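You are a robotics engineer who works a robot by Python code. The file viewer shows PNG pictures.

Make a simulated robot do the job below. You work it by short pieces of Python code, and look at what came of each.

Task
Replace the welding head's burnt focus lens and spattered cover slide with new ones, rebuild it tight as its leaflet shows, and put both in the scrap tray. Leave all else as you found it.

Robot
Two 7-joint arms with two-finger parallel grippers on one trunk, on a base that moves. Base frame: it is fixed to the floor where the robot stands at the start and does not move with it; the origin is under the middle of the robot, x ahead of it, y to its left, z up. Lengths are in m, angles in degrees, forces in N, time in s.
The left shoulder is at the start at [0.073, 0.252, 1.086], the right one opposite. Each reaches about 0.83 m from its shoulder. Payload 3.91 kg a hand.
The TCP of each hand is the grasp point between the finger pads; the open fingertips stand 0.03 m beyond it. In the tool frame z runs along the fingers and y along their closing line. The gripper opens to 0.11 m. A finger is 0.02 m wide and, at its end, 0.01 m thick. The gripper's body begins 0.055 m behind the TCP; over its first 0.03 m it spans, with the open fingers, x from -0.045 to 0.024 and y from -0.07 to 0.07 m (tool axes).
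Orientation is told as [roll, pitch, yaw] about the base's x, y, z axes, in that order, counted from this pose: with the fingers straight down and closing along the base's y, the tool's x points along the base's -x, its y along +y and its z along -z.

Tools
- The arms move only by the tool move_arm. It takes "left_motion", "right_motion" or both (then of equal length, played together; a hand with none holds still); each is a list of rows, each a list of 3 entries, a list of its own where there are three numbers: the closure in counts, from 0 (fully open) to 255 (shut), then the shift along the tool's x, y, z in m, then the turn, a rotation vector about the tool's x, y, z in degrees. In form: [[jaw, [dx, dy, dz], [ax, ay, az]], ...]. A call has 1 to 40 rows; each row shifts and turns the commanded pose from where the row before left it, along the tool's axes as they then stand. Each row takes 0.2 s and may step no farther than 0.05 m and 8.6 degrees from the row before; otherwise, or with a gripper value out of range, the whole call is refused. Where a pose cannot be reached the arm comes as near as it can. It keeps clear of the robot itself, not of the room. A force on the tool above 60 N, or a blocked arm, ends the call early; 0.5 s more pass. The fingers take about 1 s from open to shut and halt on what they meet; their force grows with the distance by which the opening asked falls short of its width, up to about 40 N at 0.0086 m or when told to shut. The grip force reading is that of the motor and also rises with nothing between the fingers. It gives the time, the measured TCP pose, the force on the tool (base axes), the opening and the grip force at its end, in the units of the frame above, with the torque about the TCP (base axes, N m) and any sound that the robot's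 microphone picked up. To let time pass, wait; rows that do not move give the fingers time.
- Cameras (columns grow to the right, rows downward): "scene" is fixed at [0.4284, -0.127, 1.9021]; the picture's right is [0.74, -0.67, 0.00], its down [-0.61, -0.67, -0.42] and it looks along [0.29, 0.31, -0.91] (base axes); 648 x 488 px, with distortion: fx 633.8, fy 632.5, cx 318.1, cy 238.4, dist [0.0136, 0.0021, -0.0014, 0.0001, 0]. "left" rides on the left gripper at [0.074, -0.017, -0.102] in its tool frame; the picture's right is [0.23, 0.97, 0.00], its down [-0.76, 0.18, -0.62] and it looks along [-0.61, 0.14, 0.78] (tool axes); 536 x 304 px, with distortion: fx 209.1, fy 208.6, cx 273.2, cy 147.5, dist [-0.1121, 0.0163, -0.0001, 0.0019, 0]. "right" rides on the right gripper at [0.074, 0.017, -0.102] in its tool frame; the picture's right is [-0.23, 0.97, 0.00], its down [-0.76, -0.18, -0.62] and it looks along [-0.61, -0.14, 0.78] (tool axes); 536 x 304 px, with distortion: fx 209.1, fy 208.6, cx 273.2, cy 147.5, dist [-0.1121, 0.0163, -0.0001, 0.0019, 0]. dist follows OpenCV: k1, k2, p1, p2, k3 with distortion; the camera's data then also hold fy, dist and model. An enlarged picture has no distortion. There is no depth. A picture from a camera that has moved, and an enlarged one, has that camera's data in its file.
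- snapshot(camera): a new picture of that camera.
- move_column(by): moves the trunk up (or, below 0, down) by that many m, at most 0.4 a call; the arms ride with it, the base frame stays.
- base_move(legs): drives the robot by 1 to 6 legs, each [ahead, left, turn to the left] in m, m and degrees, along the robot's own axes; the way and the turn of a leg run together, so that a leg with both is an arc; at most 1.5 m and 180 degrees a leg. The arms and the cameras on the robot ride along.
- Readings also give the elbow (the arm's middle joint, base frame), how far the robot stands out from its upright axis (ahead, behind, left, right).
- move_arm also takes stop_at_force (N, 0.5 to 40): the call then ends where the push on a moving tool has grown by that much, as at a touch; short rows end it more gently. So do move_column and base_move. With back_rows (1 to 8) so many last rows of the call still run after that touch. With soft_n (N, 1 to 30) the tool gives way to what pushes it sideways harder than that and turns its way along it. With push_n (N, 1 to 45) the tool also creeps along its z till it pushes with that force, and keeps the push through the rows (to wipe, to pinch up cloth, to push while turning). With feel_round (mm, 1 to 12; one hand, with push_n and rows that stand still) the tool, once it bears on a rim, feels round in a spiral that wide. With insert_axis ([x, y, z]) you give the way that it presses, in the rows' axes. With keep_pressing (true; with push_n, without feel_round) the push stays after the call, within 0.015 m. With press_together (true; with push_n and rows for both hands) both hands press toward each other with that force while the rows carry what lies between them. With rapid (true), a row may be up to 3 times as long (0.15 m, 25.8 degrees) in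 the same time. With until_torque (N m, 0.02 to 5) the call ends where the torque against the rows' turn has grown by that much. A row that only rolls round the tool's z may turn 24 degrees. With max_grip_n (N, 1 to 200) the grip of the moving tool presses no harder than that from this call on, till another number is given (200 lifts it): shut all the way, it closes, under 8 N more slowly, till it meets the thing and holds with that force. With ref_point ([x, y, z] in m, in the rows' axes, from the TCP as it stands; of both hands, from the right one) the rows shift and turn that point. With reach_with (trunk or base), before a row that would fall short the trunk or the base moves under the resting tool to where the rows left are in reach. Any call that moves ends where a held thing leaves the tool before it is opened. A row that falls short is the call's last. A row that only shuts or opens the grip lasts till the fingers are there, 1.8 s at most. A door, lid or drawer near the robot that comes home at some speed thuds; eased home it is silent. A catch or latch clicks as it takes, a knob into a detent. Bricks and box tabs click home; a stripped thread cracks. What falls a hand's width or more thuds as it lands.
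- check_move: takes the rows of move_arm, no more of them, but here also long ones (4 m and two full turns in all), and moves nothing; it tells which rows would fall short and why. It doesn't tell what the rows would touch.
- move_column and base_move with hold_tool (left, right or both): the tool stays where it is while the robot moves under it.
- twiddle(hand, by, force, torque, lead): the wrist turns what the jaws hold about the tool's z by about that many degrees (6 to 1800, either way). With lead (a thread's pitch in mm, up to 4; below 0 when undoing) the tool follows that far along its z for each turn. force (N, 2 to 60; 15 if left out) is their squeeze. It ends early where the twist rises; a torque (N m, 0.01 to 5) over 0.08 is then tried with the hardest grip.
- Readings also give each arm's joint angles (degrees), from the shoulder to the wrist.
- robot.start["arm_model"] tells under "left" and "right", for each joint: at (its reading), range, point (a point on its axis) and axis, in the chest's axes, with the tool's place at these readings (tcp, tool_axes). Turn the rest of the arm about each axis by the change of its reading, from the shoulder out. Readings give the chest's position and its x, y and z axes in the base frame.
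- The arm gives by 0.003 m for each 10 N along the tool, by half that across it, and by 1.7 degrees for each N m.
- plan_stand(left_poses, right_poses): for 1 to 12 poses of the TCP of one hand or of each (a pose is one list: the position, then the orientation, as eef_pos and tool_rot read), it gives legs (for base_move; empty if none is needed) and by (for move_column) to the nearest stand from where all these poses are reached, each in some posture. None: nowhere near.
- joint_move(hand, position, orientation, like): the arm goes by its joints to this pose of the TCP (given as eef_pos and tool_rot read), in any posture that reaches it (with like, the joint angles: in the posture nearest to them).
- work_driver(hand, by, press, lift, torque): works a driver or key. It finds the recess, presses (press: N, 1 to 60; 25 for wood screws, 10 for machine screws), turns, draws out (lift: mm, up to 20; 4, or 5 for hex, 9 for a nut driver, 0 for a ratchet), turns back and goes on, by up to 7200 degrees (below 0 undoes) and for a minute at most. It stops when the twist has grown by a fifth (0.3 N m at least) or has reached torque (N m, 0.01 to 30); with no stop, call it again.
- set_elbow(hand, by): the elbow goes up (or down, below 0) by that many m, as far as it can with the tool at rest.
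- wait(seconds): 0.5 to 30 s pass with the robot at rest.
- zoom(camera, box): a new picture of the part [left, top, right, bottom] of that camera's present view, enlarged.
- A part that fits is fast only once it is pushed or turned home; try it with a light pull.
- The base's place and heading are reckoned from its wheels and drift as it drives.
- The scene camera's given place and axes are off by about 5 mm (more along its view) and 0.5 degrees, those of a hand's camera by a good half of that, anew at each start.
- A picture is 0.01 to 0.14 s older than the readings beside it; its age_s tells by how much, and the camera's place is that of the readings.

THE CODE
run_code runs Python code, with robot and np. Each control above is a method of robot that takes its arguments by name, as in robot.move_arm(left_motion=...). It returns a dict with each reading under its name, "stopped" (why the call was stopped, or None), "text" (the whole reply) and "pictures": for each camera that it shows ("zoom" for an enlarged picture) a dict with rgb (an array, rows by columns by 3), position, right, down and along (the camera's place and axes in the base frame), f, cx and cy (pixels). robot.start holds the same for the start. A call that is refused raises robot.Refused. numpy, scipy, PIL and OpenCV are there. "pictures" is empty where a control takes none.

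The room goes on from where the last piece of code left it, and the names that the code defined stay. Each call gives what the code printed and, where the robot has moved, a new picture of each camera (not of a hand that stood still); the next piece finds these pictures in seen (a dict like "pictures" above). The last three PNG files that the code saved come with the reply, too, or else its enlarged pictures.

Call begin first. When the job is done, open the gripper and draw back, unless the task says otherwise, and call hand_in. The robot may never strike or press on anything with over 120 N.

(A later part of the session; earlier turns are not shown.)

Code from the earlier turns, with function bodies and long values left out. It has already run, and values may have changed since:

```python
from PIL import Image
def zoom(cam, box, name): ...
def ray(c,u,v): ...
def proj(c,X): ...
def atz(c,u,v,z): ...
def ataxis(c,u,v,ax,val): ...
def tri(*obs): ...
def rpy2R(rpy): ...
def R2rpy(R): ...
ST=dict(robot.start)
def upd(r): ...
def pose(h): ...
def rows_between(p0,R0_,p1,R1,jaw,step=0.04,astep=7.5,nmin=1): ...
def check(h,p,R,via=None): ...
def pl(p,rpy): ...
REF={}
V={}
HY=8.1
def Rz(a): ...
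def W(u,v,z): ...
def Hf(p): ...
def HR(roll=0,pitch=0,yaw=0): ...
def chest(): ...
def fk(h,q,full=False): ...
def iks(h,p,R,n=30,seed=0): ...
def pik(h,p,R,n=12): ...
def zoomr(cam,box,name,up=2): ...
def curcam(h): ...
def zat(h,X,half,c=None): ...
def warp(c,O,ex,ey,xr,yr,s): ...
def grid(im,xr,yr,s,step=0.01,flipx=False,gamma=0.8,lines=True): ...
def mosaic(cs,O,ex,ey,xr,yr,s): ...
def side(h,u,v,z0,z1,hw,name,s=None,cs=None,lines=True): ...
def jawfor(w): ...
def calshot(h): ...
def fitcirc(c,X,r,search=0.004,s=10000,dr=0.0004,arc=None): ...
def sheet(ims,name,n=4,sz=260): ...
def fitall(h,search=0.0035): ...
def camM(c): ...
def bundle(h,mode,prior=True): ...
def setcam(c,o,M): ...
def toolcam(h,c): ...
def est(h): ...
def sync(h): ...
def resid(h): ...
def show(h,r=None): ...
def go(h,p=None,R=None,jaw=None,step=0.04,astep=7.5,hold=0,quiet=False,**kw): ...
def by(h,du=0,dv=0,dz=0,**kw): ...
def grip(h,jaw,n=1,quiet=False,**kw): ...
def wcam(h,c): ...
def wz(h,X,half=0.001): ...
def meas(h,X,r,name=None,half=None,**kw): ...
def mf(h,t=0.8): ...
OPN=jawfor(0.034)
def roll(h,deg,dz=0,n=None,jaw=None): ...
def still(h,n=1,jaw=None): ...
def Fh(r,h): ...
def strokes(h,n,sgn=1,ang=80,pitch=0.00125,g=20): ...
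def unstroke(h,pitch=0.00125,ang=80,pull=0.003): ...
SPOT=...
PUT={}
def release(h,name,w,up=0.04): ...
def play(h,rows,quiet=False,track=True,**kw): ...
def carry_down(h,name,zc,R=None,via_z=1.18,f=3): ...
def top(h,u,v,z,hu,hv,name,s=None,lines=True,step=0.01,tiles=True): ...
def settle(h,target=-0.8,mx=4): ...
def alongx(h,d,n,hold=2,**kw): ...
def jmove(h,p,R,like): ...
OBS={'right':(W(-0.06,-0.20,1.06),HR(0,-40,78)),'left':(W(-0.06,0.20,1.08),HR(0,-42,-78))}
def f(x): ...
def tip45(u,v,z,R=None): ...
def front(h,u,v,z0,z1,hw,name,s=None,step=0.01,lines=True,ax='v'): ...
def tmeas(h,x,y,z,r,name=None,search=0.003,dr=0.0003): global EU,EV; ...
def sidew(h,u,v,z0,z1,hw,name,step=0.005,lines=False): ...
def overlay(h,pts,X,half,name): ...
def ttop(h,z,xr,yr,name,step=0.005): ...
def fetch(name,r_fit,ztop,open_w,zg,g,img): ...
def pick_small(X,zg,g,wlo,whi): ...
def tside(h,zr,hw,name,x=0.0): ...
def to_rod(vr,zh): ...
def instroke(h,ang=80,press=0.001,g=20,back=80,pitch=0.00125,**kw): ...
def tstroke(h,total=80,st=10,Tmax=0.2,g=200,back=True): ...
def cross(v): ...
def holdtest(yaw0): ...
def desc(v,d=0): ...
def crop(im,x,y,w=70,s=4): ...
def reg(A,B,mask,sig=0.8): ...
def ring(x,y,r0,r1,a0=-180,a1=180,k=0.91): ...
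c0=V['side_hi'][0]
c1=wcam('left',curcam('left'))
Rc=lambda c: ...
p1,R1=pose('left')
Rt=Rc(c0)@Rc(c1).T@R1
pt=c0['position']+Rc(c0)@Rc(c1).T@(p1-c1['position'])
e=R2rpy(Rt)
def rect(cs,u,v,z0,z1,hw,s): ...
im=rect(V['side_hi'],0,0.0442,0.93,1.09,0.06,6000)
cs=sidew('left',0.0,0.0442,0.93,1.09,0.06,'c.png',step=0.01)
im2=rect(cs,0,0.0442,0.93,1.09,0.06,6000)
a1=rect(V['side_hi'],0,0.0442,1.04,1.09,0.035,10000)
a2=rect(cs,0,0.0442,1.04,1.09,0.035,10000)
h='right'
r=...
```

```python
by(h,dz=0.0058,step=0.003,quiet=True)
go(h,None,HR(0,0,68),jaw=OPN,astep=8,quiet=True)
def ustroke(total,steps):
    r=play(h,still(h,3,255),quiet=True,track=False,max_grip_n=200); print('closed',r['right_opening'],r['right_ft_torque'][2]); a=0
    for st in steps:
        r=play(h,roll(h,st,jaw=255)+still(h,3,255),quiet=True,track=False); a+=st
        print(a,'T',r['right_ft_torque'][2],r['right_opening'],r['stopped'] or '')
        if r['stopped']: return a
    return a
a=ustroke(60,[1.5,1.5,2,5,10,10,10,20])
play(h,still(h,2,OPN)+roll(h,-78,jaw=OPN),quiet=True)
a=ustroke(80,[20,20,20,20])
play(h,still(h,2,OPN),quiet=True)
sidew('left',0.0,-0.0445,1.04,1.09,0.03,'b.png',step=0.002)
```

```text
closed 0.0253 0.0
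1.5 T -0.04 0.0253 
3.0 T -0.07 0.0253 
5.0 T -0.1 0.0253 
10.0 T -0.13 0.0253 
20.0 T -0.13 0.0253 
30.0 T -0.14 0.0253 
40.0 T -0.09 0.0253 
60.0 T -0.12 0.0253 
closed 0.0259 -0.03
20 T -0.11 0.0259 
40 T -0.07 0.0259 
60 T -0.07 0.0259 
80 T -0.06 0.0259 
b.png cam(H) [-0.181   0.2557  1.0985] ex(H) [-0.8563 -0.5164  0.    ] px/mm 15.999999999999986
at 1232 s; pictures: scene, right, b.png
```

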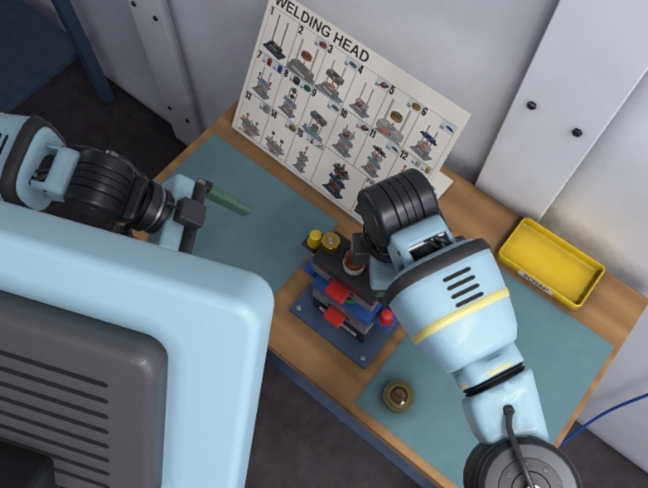

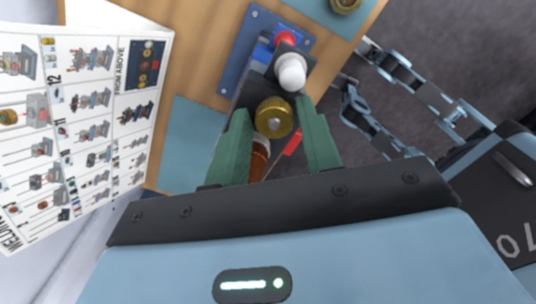

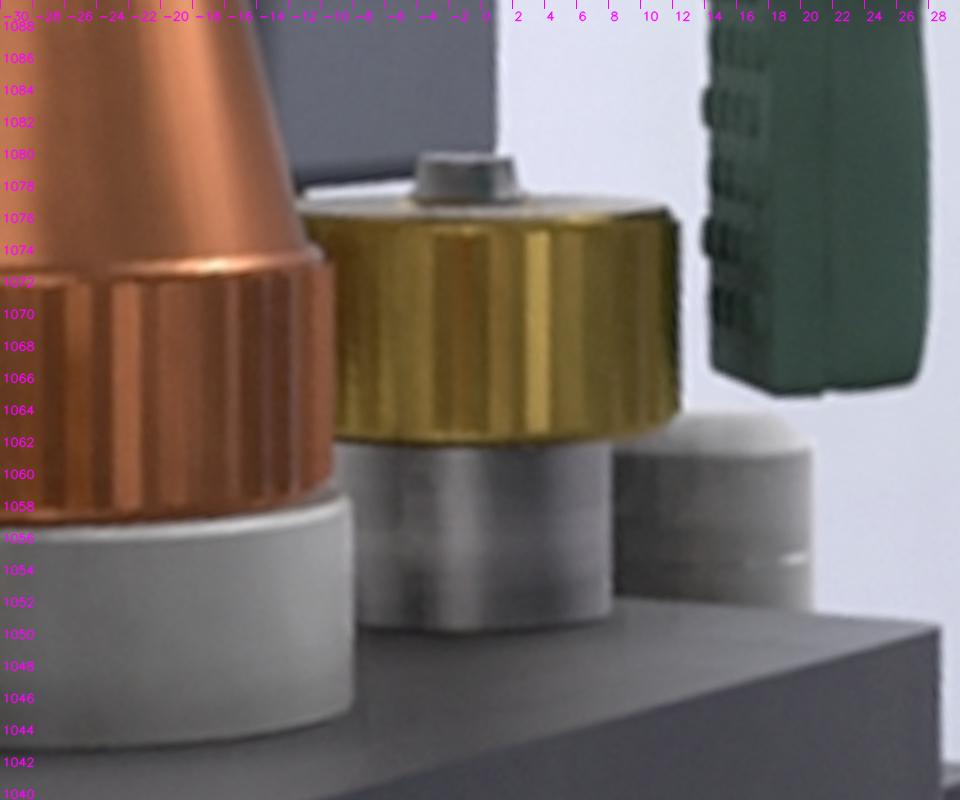

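```python
if cross(0.0440):
    go(h,None,HR(0,0,113),jaw=OPN,astep=8,quiet=True)
    print('try on'); ustroke(0,[-2,-2,-2])
    play(h,still(h,2,OPN),quiet=True)
    go(h,None,HR(0,0,53),jaw=OPN,astep=8,quiet=True)
    print('undo'); ustroke(0,[5,25,20,20])
    print('retighten'); a=0
    for st in [20,20,20,5,5,3,3,3,3]:
        r=play(h,roll(h,-st,jaw=255)+still(h,3,255),quiet=True,track=False); a+=st
        T=r['right_ft_torque'][2]; print(a,T,r['right_opening'])
        if T>0.42: break
    play(h,still(h,2,OPN),quiet=True); show(h)
    go(h,None,HR(0,0,130),jaw=OPN,astep=8,quiet=True)
sidew('left',0.0,0.0442,1.05,1.09,0.025,'b.png',step=0.002)
```

```text
R t 1238.4 H [  -0.6   43.8 1094.4] est [  -0.3   44.1 1095.6] rot [  0.   -0.2 130. ] F [-1.  -0.5  0.2] T [-0.01  0.01 -0.01] op 0.034 g 0.1 stop None
try on
closed 0.0253 0.0
-2 T 0.31 0.0253 
-4 T 0.42 0.0253 
-6 T 0.48 0.0254 
undo
closed 0.0254 -0.05
5 T -0.13 0.0254 
30 T -0.13 0.0254 
50 T -0.1 0.0254 
70 T -0.06 0.0254 
retighten
20 0.07 0.0254
40 0.09 0.0254
60 0.11 0.0254
65 0.14 0.0254
70 0.19 0.0254
73 0.39 0.0254
76 0.5 0.0255
R t 1257.4 H [  -0.5   43.2 1095.6] est [  -0.2   43.6 1095.1] rot [-0.  -0.1 47.1] F [-0.7  0.4  0.6] T [ 0.01 -0.01  0.  ] op 0.0345 g 0.1 stop None
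b.png cam(H) [-0.181   0.2557  1.0985] ex(H) [-0.7597 -0.6503  0.    ] px/mm 19.999999999999982
at 1260 s; pictures: scene, right, b.png
```

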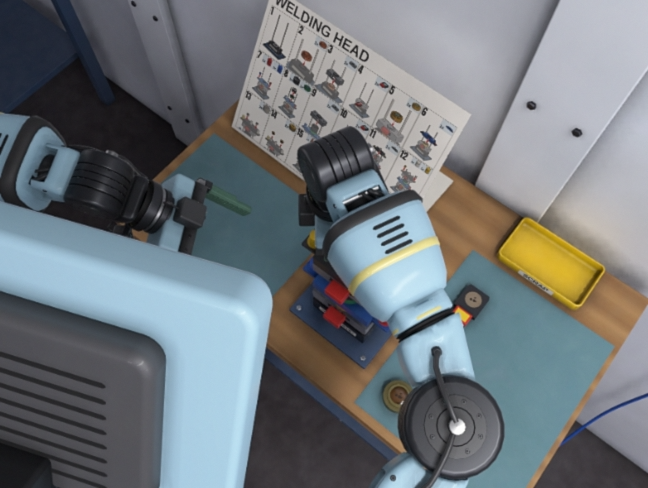

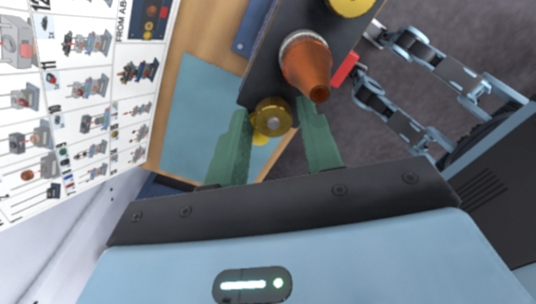

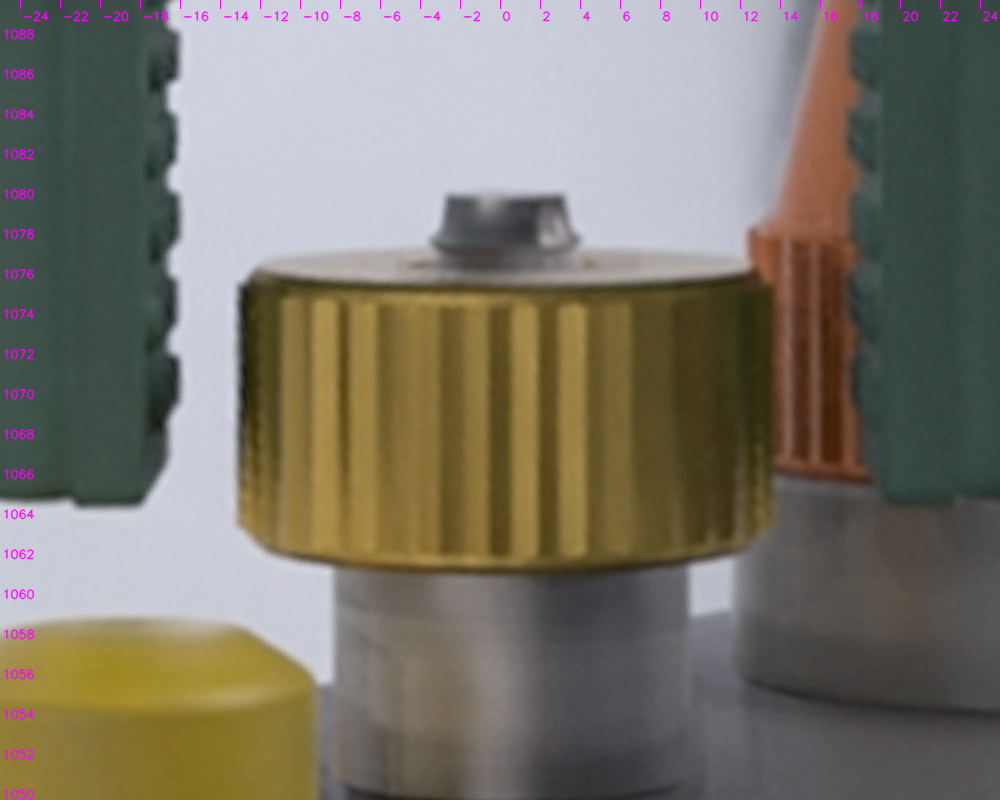

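```python
if cross(-0.0445):
    print(tstroke('right',80,20,0.3))
    r=play(h,still(h,3,255),quiet=True,track=False,max_grip_n=200); a=0
    for st in [20,20,10,5,3,2,2,2,2,2,2]:
        r=play(h,roll(h,-st,jaw=255)+still(h,3,255),quiet=True,track=False); a+=st
        T=r['right_ft_torque'][2]; print(a,T,r['right_opening'])
        if T>0.47: break
    play(h,still(h,2,OPN),quiet=True); show(h)
    go(h,None,HR(0,0,98),jaw=OPN,astep=8,quiet=True)
sidew('left',0.0,-0.0445,1.04,1.09,0.03,'b.png',step=0.002)
sidew('left',0.0,0.0,0.93,1.09,0.08,'c.png',step=0.01)
```

```text
R t 1267.6 H [   0.3  -43.3 1096.6] est [   0.1  -44.5 1095.7] rot [  0.    0.3 130. ] F [-0.1  0.3  0.1] T [ 0.02 -0.01 -0.01] op 0.0345 g 0.1 stop None
20 T 0.09 yaw 110.1 F [ 0.1 -0.3 -0. ] op 0.0261 g 40.0 
40 T 0.11 yaw 90.1 F [-0.3 -0.5  0.1] op 0.0261 g 39.7 
60 T 0.05 yaw 70.3 F [-0.6  0.2  0. ] op 0.0261 g 40.2 
80 T 0.10 yaw 50.3 F [-0.7  0.3  0.4] op 0.0261 g 39.9 
(80, 0.1)
20 0.12 0.0253
40 0.14 0.0253
50 0.23 0.0253
55 0.15 0.0253
58 0.13 0.0253
60 0.12 0.0253
62 0.16 0.0253
64 0.32 0.0253
66 0.45 0.0253
68 0.47 0.0254
70 0.48 0.0256
R t 1285.7 H [  -0.6  -44.7 1096. ] est [  -0.   -44.6 1096. ] rot [-0.1 -0.1 59.8] F [ 0.6 -0.5 -0.4] T [-0.02  0.01  0.03] op 0.0347 g 0.0 stop None
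b.png cam(H) [-0.181   0.2557  1.0985] ex(H) [-0.8563 -0.5164  0.    ] px/mm 15.999999999999986
c.png cam(H) [-0.181   0.2557  1.0985] ex(H) [-0.8161 -0.5778  0.    ] px/mm 4.999999999999999
at 1287 s; pictures: scene, right, b.png, c.png
```

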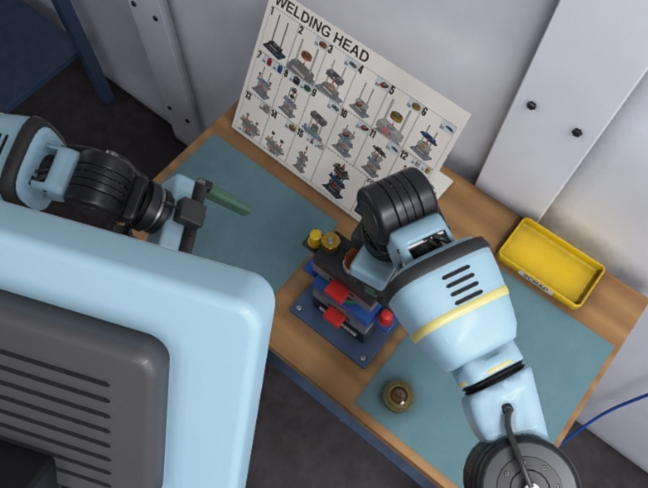

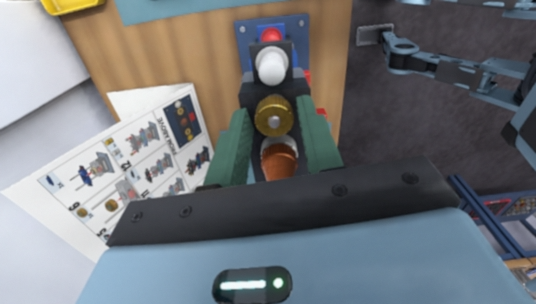

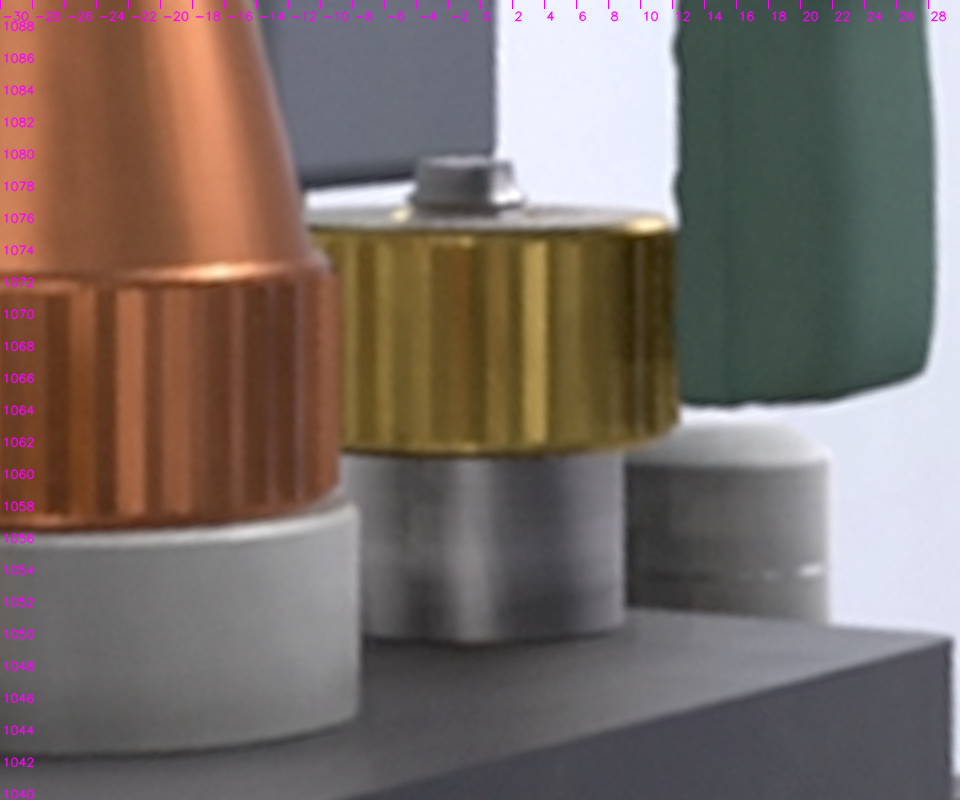

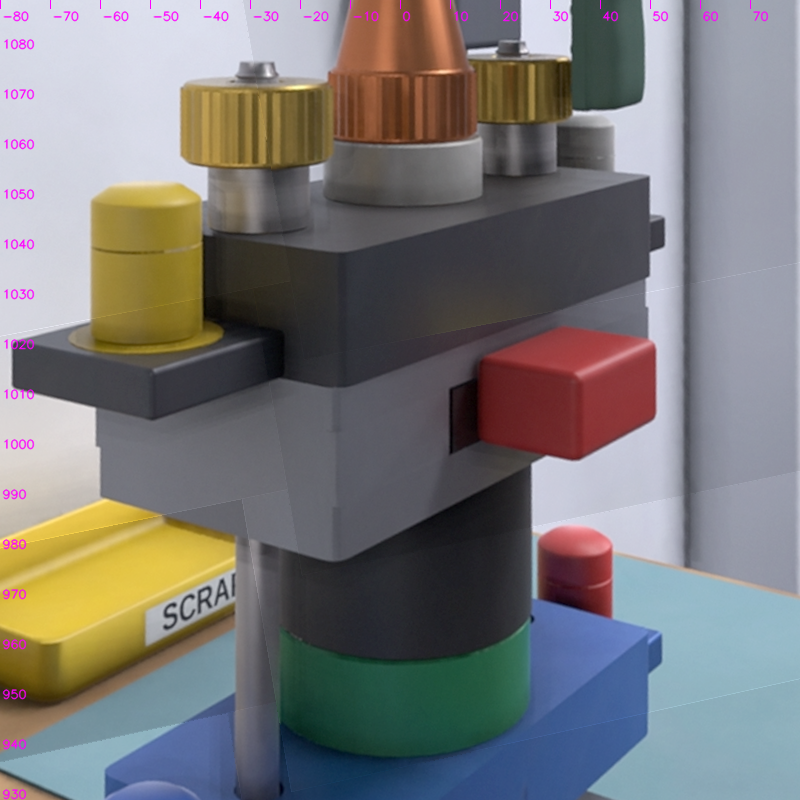

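```python
if cross(0.0440):
    go(h,None,HR(0,0,113),jaw=OPN,astep=8,quiet=True)
    ustroke(0,[-2,-2,-2])
    play(h,still(h,2,OPN),quiet=True)
    go(h,None,HR(0,0,90),jaw=OPN,astep=8,quiet=True)
    by(h,dz=0.075,step=0.02,quiet=True)
    go(h,W(-0.02,-0.20,1.17),HR(0,0,90),step=0.04)
zn=zoom('scene',[300,220,408,301],'a.png')
Image.fromarray(np.hstack([REF['top']['rgb'],zn['rgb']])).save('a.png')
zoom('scene',[310,110,460,250],'b.png')
print(REF['bot']['cx'],REF['bot']['cy'],REF['bot']['f'],REF['top']['f'])
```

```text
R t 1294.3 H [  -1.    44.4 1095.6] est [   0.    44.1 1095.3] rot [ -0.2   0.  130. ] F [1.2 0.3 0. ] T [-0.01  0.02 -0.04] op 0.0347 g 0.1 stop None
closed 0.0252 -0.01
-2 T 0.35 0.0252 
-4 T 0.43 0.0252 
-6 T 0.49 0.0253 
R t 1303.8 H [ -21.5 -199.9 1171.3] est [ -19.6 -200.1 1169.2] rot [-0.2  0.  90. ] F [-0.6 -0.4  0.5] T [-0.   -0.03 -0.03] op 0.0341 g 0.0 stop None
151.9 -225.1 3422.9 3803.2
at 1304 s; pictures: scene, right, a.png, b.png
```

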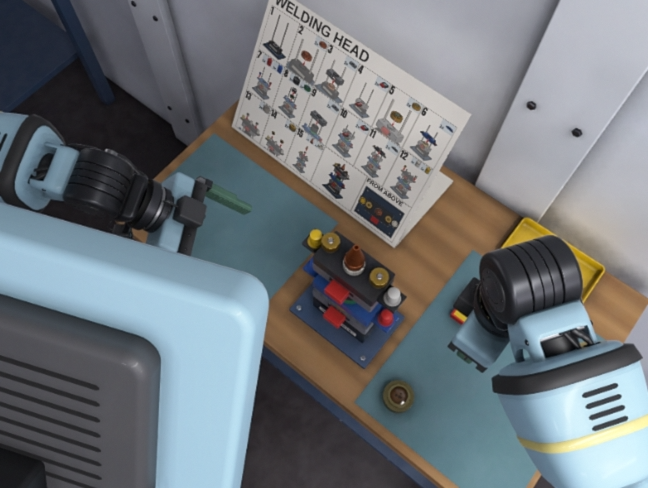

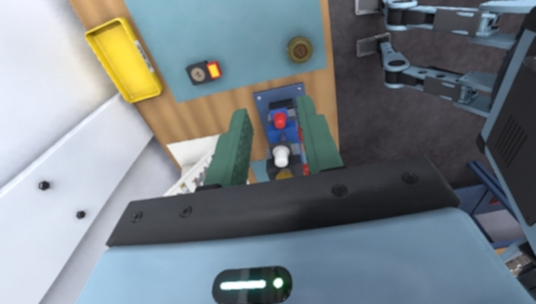

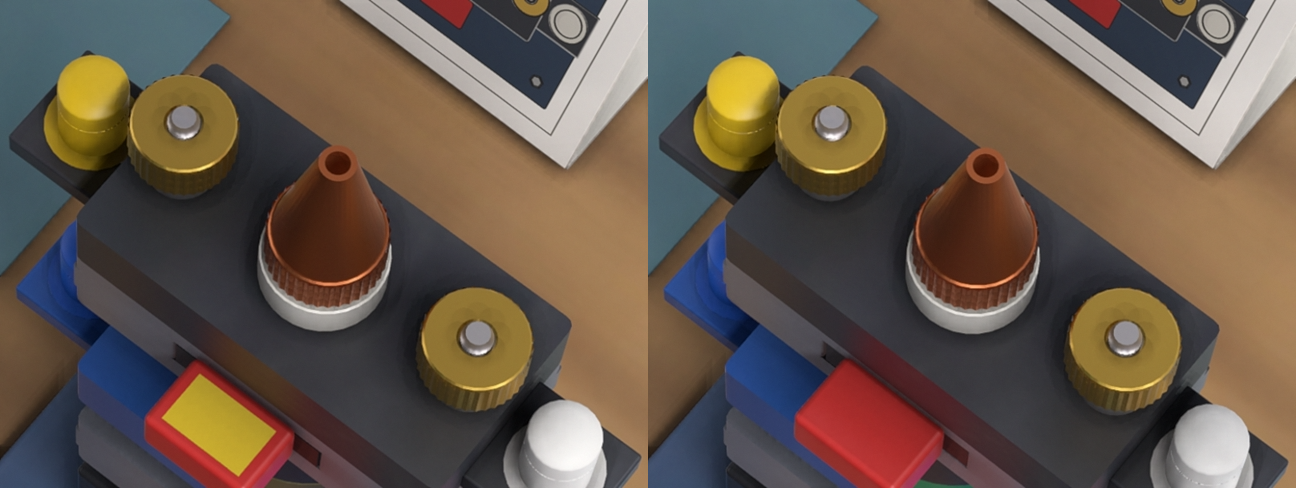

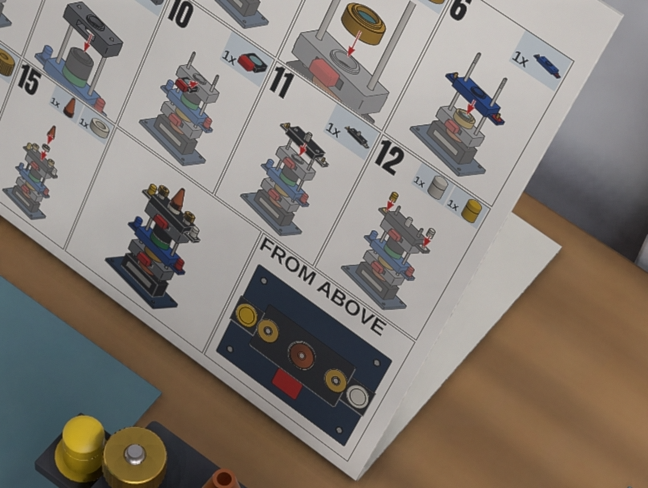

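```python
r=upd(robot.wait(seconds=0.5)); print(r['text'])
print({k:(np.round(Hf(v[0]),4),np.round(R2rpy(v[1])-[0,0,HY],1)) for k,v in PUT.items()})
print(SPOT)
```

```text
time: 1304.3
left_eef_pos: [0.5819, 0.2413, 1.0842]
left_tool_rot: [0.1, -48.4, -50.1]
left_force: [-0.5, -0.3, 0.2]
left_mean force: [0.27, 0.15, 0.29]
left_ft_torque: [0.0, 0.01, -0.01]
left_opening: 0.1102
left_grip_force: 0.1
left_joint angles: [124.2, 67.0, -102.1, 133.6, 85.7, -38.9, 11.5]
left_elbow: [0.2972, 0.5928, 1.225]
right_eef_pos: [0.7106, -0.1041, 1.1708]
right_tool_rot: [-0.1, 0.1, 98.1]
right_force: [-0.8, 0.5, -0.5]
right_mean force: [-0.04, 0.1, 0.15]
right_ft_torque: [0.03, 0.01, -0.01]
right_opening: 0.0341
right_grip_force: 0.1
right_joint angles: [127.5, 37.7, -85.9, 91.6, 104.1, -103.9, -33.4]
right_elbow: [0.5558, -0.356, 1.275]
trunk travel left (down, up): [-0.448, 0.067]
robot x, y, heading: [0.1854, 0.0233, 8.3]
stands out: [0.561, 0.28, 0.614, 0.501]
chest position: [0.2105, 0.0267, 1.2001]
chest axes: [[0.927, 0.1373, -0.3491], [-0.1466, 0.9892, -0.0001], [0.3453, 0.0513, 0.9371]]
{'nutL': (array([-0.0648, -0.2298,  0.8542]), array([ -0.,   0., -90.])), 'nutR': (array([-0.0649, -0.2749,  0.8548]), array([ -0.,   0., -90.])), 'slvL': (array([-0.0651, -0.3199,  0.8553]), array([  0.,  -0., -90.])), 'slvR': (array([-0.0651, -0.354 ,  0.8542]), array([  0.,   0., -90.])), 'top': (array([ 0.0181, -0.275 ,  0.8591]), array([ -0. ,   0. , -89.6])), 'oslide': (array([ 0.1198, -0.1601,  0.8545]), array([ 0. , -0.1,  0. ])), 'blk': (array([ 0.1249, -0.2849,  0.8556]), array([ -0. ,  -0. , -89.7])), 'spacer': (array([0.0622, 0.2849, 0.8535]), array([ -0. , -45. ,   0.4])), 'olens': (array([-0.0803, -0.1579,  0.8563]), array([  0.1, -45. ,   0.3]))}
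{'nutL': (-0.065, -0.23), 'nutR': (-0.065, -0.275), 'slvL': (-0.065, -0.32), 'slvR': (-0.065, -0.354), 'top': (0.018, -0.275), 'blk': (0.125, -0.285), 'oslide': (0.12, -0.16), 'olens': (-0.062, -0.158)}
at 1304 s; pictures: scene
```

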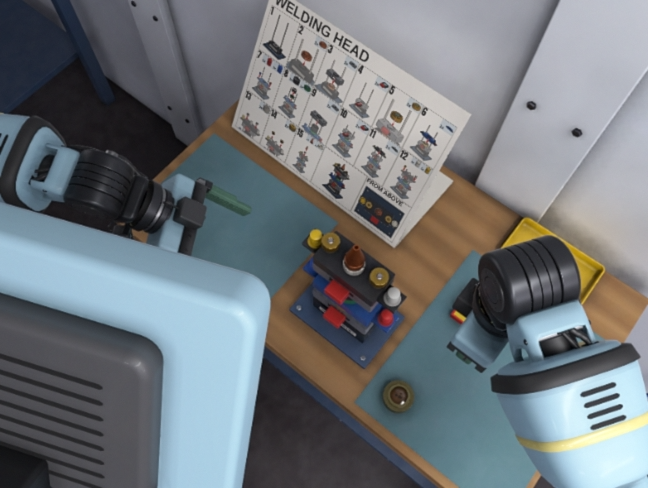

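```python
go('right',W(0.03,-0.22,1.12),HR(0,0,90),step=0.03,hold=2)
top('right',0.322,-0.225,0.846,0.075,0.11,'a.png',tiles=False)
X,rr,z=meas('right',W(-0.062,-0.158,0.838),0.026,'b.png',search=0.006)
def P6(p,R): return [float(x) for x in p]+[float(x) for x in R2rpy(R)]
for yaw in (0,90):
    r=robot.plan_stand(right_poses=[P6(W(0.322,-0.265,0.855),HR(0,0,yaw)),P6(W(0.322,-0.265,0.93),HR(0,0,yaw)),P6(W(0.322,-0.19,0.855),HR(0,0,yaw)),P6(W(0.122,-0.16,0.855),HR(0,0,0))])
    print(yaw,r['text'])
print(Hf(np.array([0.1854,0.0233,0])))
```

```text
R t 1305.5 H [  27.8 -218.4 1119.7] est [  29.4 -219.5 1119.8] rot [ 0.   0.  89.9] F [-0.4 -0.6  0.5] T [ 0.01  0.03 -0.01] op 0.0341 g 0.1 stop None
a.png px/mm 4.545454545454545
circle at H [ -60.42 -160.42  838.  ] r 25.85 rel. TCP [ -89.84   59.06 -281.8 ]
0 legs: [[0.3, 0.0, 0.0]]
by: -0.1
90 legs: [[0.3, 0.0, 0.0]]
by: -0.1
[-0.5236  0.0002  0.    ]
at 1305 s; pictures: scene, right, a.png, b.png
```

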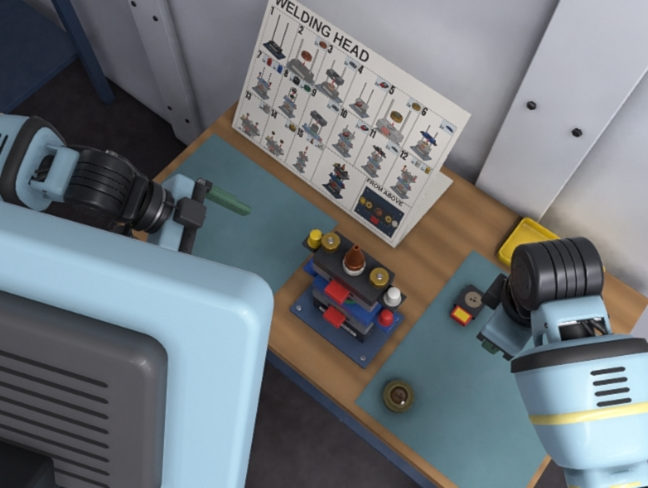

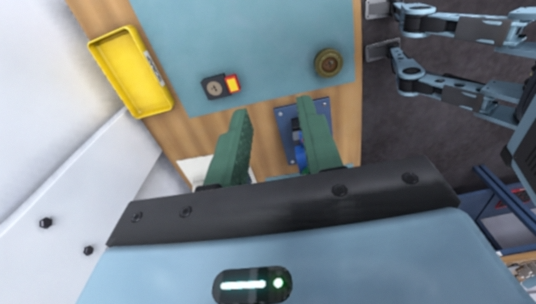

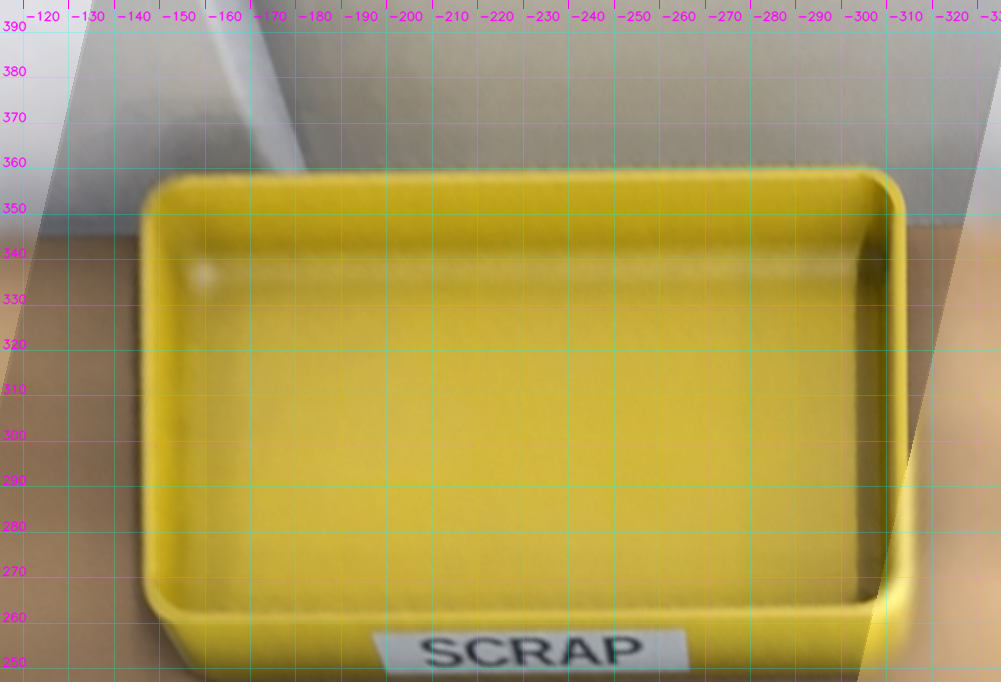

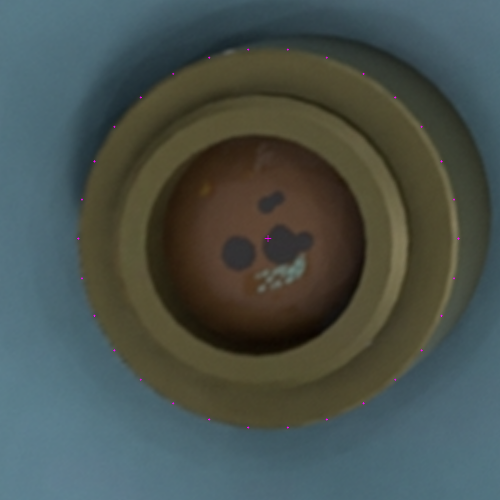

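```python
for d in (0.12,0.16,0.20):
    for pit in (0,-15,-30):
        t=check('right',W(0.313-d-0.03*np.sin(np.radians(-pit)),-0.265,0.857),HR(0,pit,0))
        print(d,pit,'|',t.replace('\n',' ')[:420])
zoom('right',[340,0,536,150],'a.png')
```

```text
0.12 0 | right hand would fall short: row 5, 6 (row 5: the arm is stretched; short by 0.012 m and 3.0 degrees; the last pose is in reach with the trunk moved by -0.15 m; with reach_with the robot looks for a place from which the rows are in reach)
0.12 -15 | every row is in reach
0.12 -30 | every row is in reach
0.16 0 | right hand would fall short: row 6 (row 6: the arm is stretched; short by 0.007 m and 2.0 degrees; the last pose is in reach with the trunk moved by -0.05 m; with reach_with the robot looks for a place from which the rows are in reach)
0.16 -15 | every row is in reach
0.16 -30 | every row is in reach
0.2 0 | every row is in reach
0.2 -15 | every row is in reach
0.2 -30 | every row is in reach
at 1305 s; pictures: scene, a.png
```

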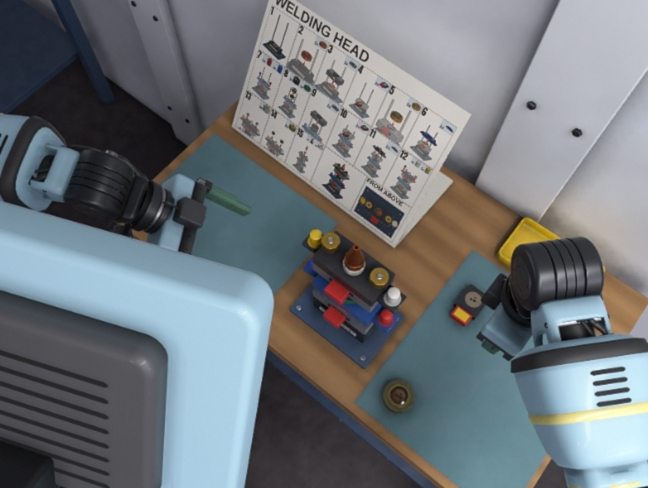

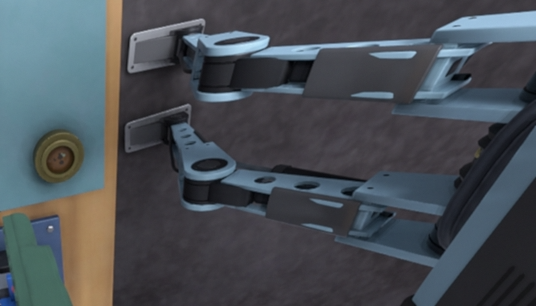

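```python
LP=(W(-0.20,0.26,1.10),HR(0,-45,-35))
print(check('left',*LP))
R25=HR(0,-25,0); ZT=np.array([np.sin(np.radians(25)),0,-np.cos(np.radians(25))])
def tcp25(u,v,zp,s=0.021): return W(u-s*ZT[0],v,zp-s*ZT[2])
print(check('right',tcp25(-0.0604,-0.1604,0.837),R25))
go('left',*LP,step=0.03,astep=6)
go('right',W(-0.05,-0.24,1.08),HR(0,0,45),step=0.03,jaw=jawfor(0.078),quiet=True)
go('right',W(-0.07,-0.22,1.0),R25,step=0.03,quiet=True)
go('right',tcp25(-0.0604,-0.1604,0.837+0.05),R25,step=0.02,hold=2)
print(ST['right_joint angles'])
X,rr,z=meas('right',W(-0.0604,-0.1604,0.838),0.026,'b.png',search=0.006)
```

```text
left hand would fall short: row 1, 2 (row 1: joint 4 at its end (1 is at the shoulder); short by 0.013 m and 2.0 degrees; the last pose is in reach with the trunk moved by -0.15 m; with reach_with the robot looks for a place from which the rows are in reach)
every row is in reach
big residual [  0.0668  -0.0514  -0.0125  -1.8302  -1.5048 -13.642 ]
L t 1306.5 H [-139.2  201.7 1089.1] est [-139.2  201.7 1089.1] rot [ -0.2 -47.1 -48.7] F [ 0.3 -0.3  1. ] T [ 0.01 -0.02  0.  ] op 0.1102 g 0.1 stop None
   ! left hand out of reach, approached as far as the arm can: row 3 (row 3: joint 4 at its end (1 is at the shoulder); short by 0.03 m and 5.0 degrees)
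R t 1312.6 H [ -70.2 -160.3  906.8] est [ -70.  -160.1  906.4] rot [  0.1 -24.7  -0. ] F [-0.  -0.1  0. ] T [-0.02 -0.01  0.04] op 0.0786 g 0.1 stop None
[104.4, 42.5, -103.7, 123.4, 50.3, -75.9, 89.0]
circle at H [ -60.8  -158.05  838.  ] r 26.0 rel. TCP [  9.21   2.   -68.42]
at 1313 s; pictures: scene, right, left, b.png
```

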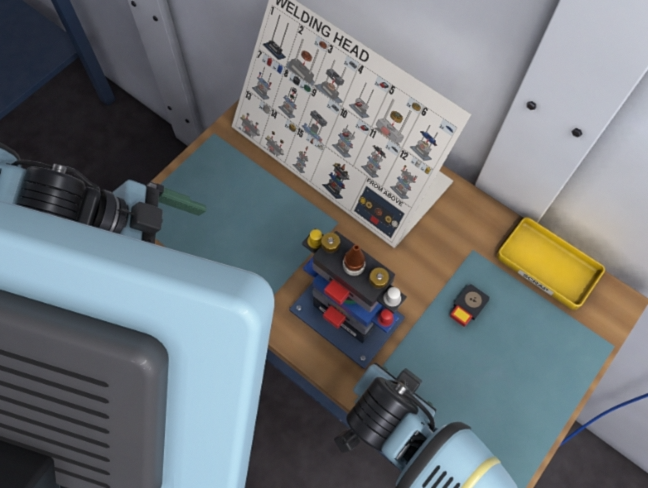

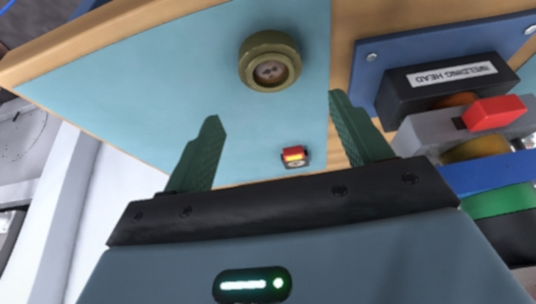

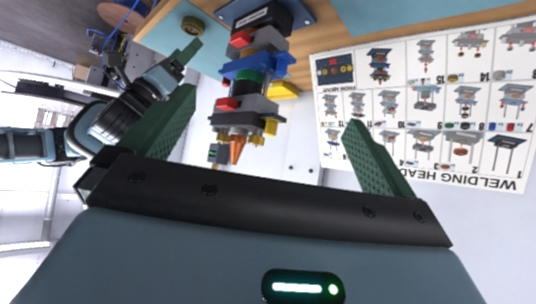

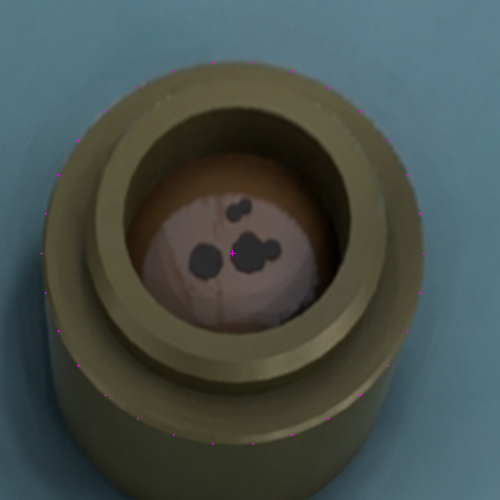

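```python
r=go('right',tcp25(-0.0608,-0.1583,0.837+0.02),R25,step=0.01,hold=1,quiet=True)
r=go('right',tcp25(-0.0608,-0.1583,0.837),R25,step=0.003,stop_at_force=3)
r=grip('right',255,2,max_grip_n=15)
assert 0.048<r['right_opening']<0.054
ZL=Hf(est('right')[0])
by('right',dz=0.03,step=0.008,quiet=True)
go('right',W(-0.06,-0.24,0.96),R25,step=0.025,hold=1)
print(check('left',W(-0.14,0.32,1.10),HR(0,-45,-45)))
```

```text
R t 1315.6 H [ -68.4 -158.3  855.7] est [ -69.6 -158.2  856.1] rot [ -0.4 -25.1   0.4] F [-0.4  0.1 -0.4] T [ 0.02 -0.    0.01] op 0.0786 g 0.0 stop None
R t 1318.3 H [ -68.9 -158.5  856.5] est [ -69.6 -158.2  856.1] rot [ -0.1 -25.   -0.1] F [-0.3 -1.5 -0.6] T [ 0.    0.01 -0.03] op 0.0517 g 11.7 stop None
R t 1321.0 H [ -60.1 -240.6  959.8] est [ -59.5 -240.2  959.6] rot [ -0.2 -25.    0. ] F [-0.2  1.2  0.2] T [-0.03 -0.01 -0.01] op 0.0517 g 11.8 stop None
every row is in reach
at 1321 s; pictures: scene, right
```

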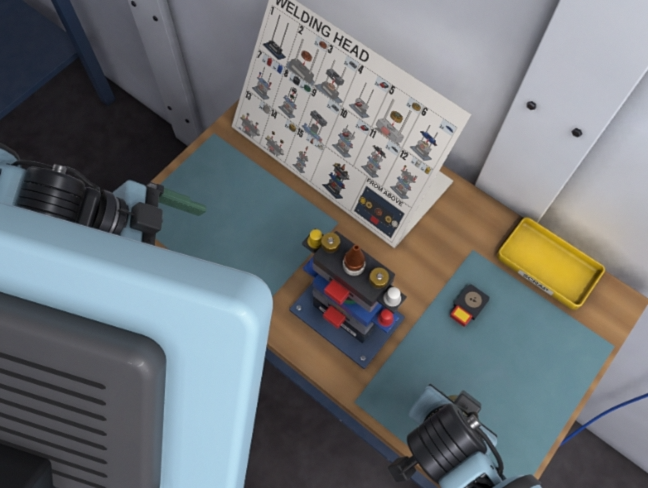

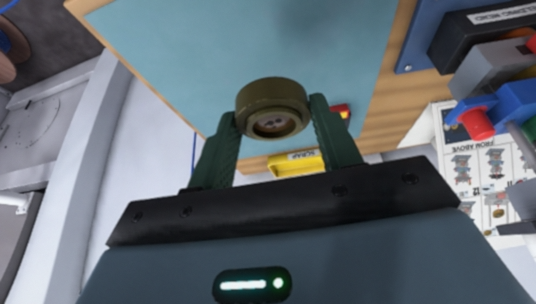

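```python
go('left',W(-0.14,0.27,1.10),HR(0,-45,-45),step=0.025,astep=6)
r=upd(robot.base_move(legs=[[0.15,0,0]]))
sync('left'); sync('right'); show('left',r); show('right',r)
print(r['text'][-600:])
```

```text
L t 1321.9 H [-140.6  270.1 1100.4] est [-140.3  270.  1100.2] rot [ -0.1 -45.  -45. ] F [-0.5  0.1 -1.6] T [-0.02  0.04  0.  ] op 0.1102 g 0.1 stop None
L t 1323.9 H [  11.7  270.7 1098.9] est [  11.7  270.7 1098.9] rot [ -0.1 -44.9 -45.1] F [-0.5 -0.  -0.6] T [-0.02  0.01 -0.05] op 0.1102 g 0.1 stop None
R t 1323.9 H [  90.8 -240.4  960.1] est [  90.8 -240.4  960.1] rot [ -0.1 -25.   -0.2] F [-0.7 -0.1 -0.7] T [-0.02  0.    0.  ] op 0.0517 g 12.2 stop None
1.4, 8.0]
left_elbow: [0.3307, 0.6358, 1.1965]
right_eef_pos: [0.8276, -0.1284, 0.9601]
right_tool_rot: [-0.1, -25.0, 7.9]
right_force: [-0.7, -0.2, -0.7]
right_ft_torque: [-0.02, 0.0, 0.0]
right_opening: 0.0517
right_grip_force: 12.2
right_joint angles: [110.8, 57.1, -101.7, 126.3, 58.5, -73.4, 75.8]
right_elbow: [0.6581, -0.4294, 1.1867]
trunk travel left (down, up): [-0.449, 0.065]
robot x, y, heading: [0.3286, 0.0448, 8.3]
stands out: [0.487, 0.28, 0.652, 0.584]
chest position: [0.3604, 0.048, 1.1977]
chest axes: [[0.9255, 0.1361, -0.3534], [-0.1455, 0.9894, 0.0], [0.3497, 0.0514, 0.9355]]
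at 1324 s; pictures: scene, right, left
```

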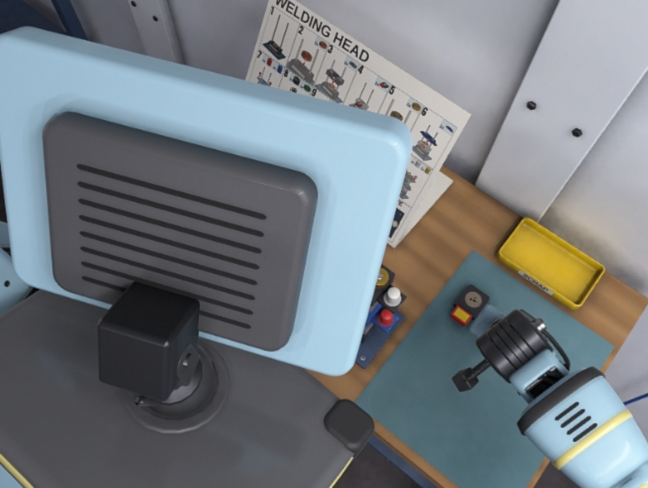

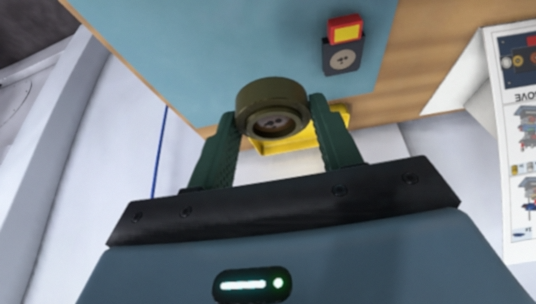

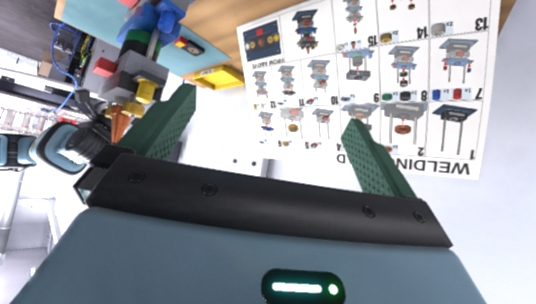

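```python
print(check('right',tcp25(0.313,-0.265,0.84),R25))
go('right',tcp25(0.30,-0.245,0.95),R25,step=0.03,hold=2)
cs1=top('right',0.313,-0.23,0.846,0.075,0.11,'a.png',tiles=True)
```

```text
every row is in reach
R t 1325.8 H [ 291.7 -244.5  969.1] est [ 291.4 -244.7  969.1] rot [ -0.1 -25.   -0.2] F [-0.2  1.1 -0.2] T [-0.01 -0.01  0.  ] op 0.0517 g 12.0 stop None
a.png px/mm 4.545454545454545
at 1326 s; pictures: scene, right, a.png
```

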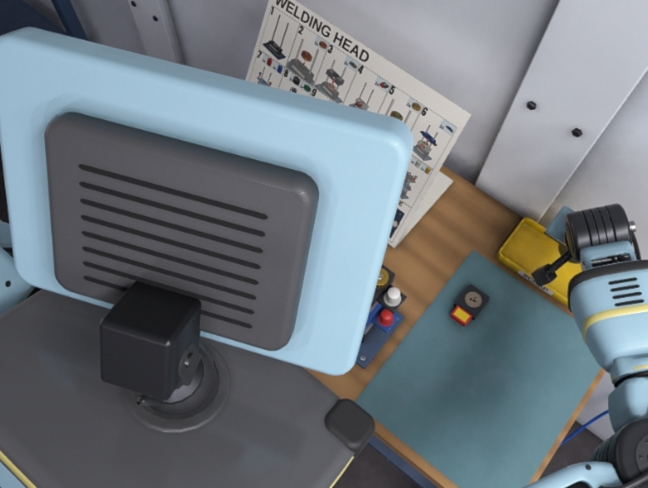

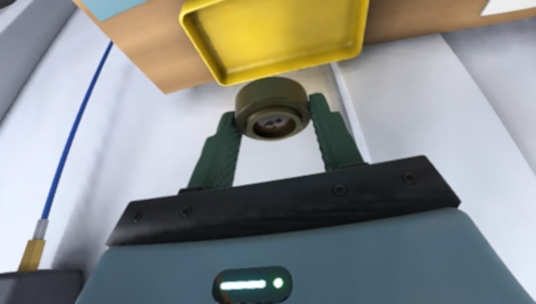

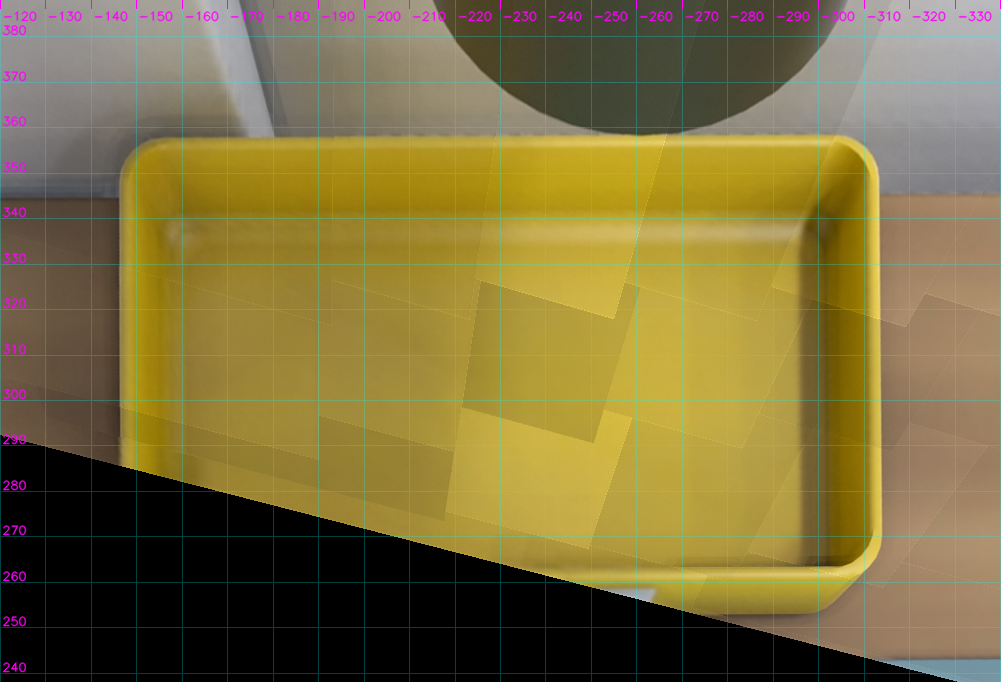

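```python
go('right',tcp25(0.314,-0.262,0.89),R25,step=0.02,hold=1,quiet=True)
r=go('right',tcp25(0.314,-0.262,0.866),R25,step=0.008,hold=2)
r=by('right',dz=-0.036,step=0.0015,stop_at_force=2.5)
print(mf('right'))
zoom('right',[150,20,400,170],'a.png')
```

```text
R t 1328.2 H [ 306.9 -261.8  884.1] est [ 305.6 -261.9  884.8] rot [ -0.2 -24.9   0.4] F [ 0.4  0.7 -1. ] T [ 0.02  0.02 -0.01] op 0.0517 g 11.9 stop None
R t 1332.8 H [ 307.6 -261.9  858.6] est [ 305.6 -261.8  858.6] rot [ -0.2 -25.    0.4] F [-0.2  0.4  0.4] T [-0.   -0.01  0.01] op 0.0517 g 11.5 stop stopped in row 20 (right hand): the force on the tool changed by as much as was asked; the commanded pose now lies on the row's line, as far along as the tool got
[ 0.0665 -0.0297  0.26  ]
at 1334 s; pictures: scene, right, a.png
```

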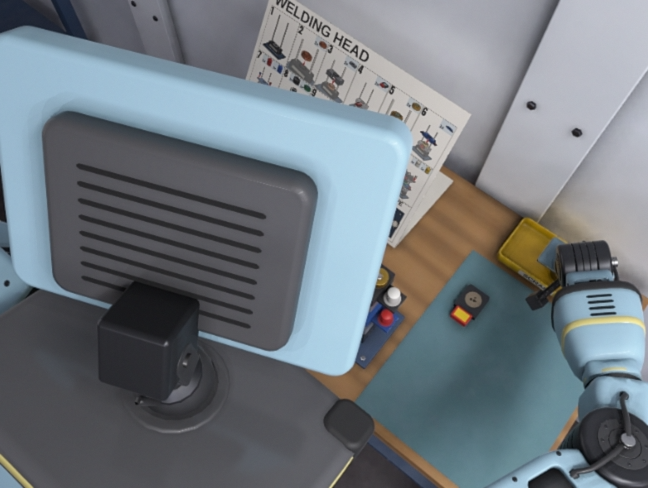

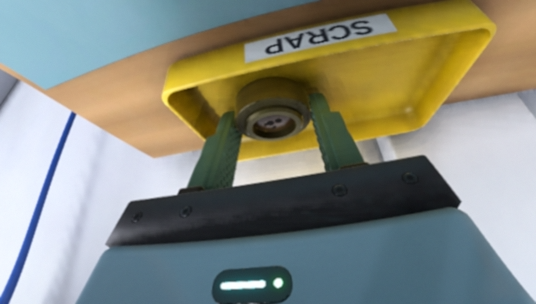

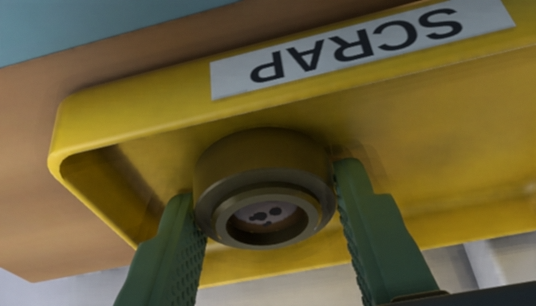

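```python
grip('right',jawfor(0.060),3)
r=by('right',dz=0.04,step=0.008,quiet=True)
go('right',W(0.24,-0.22,0.95),HR(0,-15,0),step=0.025)
for pit in (0,-8,-12,-15):
    print(pit,check('right',W(0.289-0.025*np.sin(np.radians(-pit)),-0.19,0.856),HR(0,pit,0)))
R12=HR(0,-12,0)
go('right',W(0.125,-0.165,0.93),R12,jaw=jawfor(0.055),step=0.025,hold=2)
top('right',0.145,-0.16,0.837,0.055,0.055,'a.png',step=0.005)
```

```text
R t 1334.5 H [ 307.6 -261.9  858.6] est [ 305.6 -261.8  858.6] rot [ -0.2 -25.    0.4] F [-0.2  0.8 -0.4] T [-0.06 -0.04  0.  ] op 0.0597 g 0.0 stop None
R t 1337.3 H [ 240.7 -220.2  949.4] est [ 240.2 -220.1  950. ] rot [  0.1 -15.   -0.3] F [-0.1 -0.5 -0.1] T [-0.02 -0.02 -0.04] op 0.0597 g 0.0 stop None
0 every row is in reach
-8 every row is in reach
-12 every row is in reach
-15 every row is in reach
R t 1339.0 H [ 125.5 -164.9  930.2] est [ 125.1 -164.8  930.1] rot [  0.1 -12.2   0.1] F [ 0.5 -0.1  0.6] T [ 0.01 -0.03 -0.02] op 0.0547 g 0.0 stop None
a.png px/mm 7.272727272727273
at 1339 s; pictures: scene, right, a.png
```

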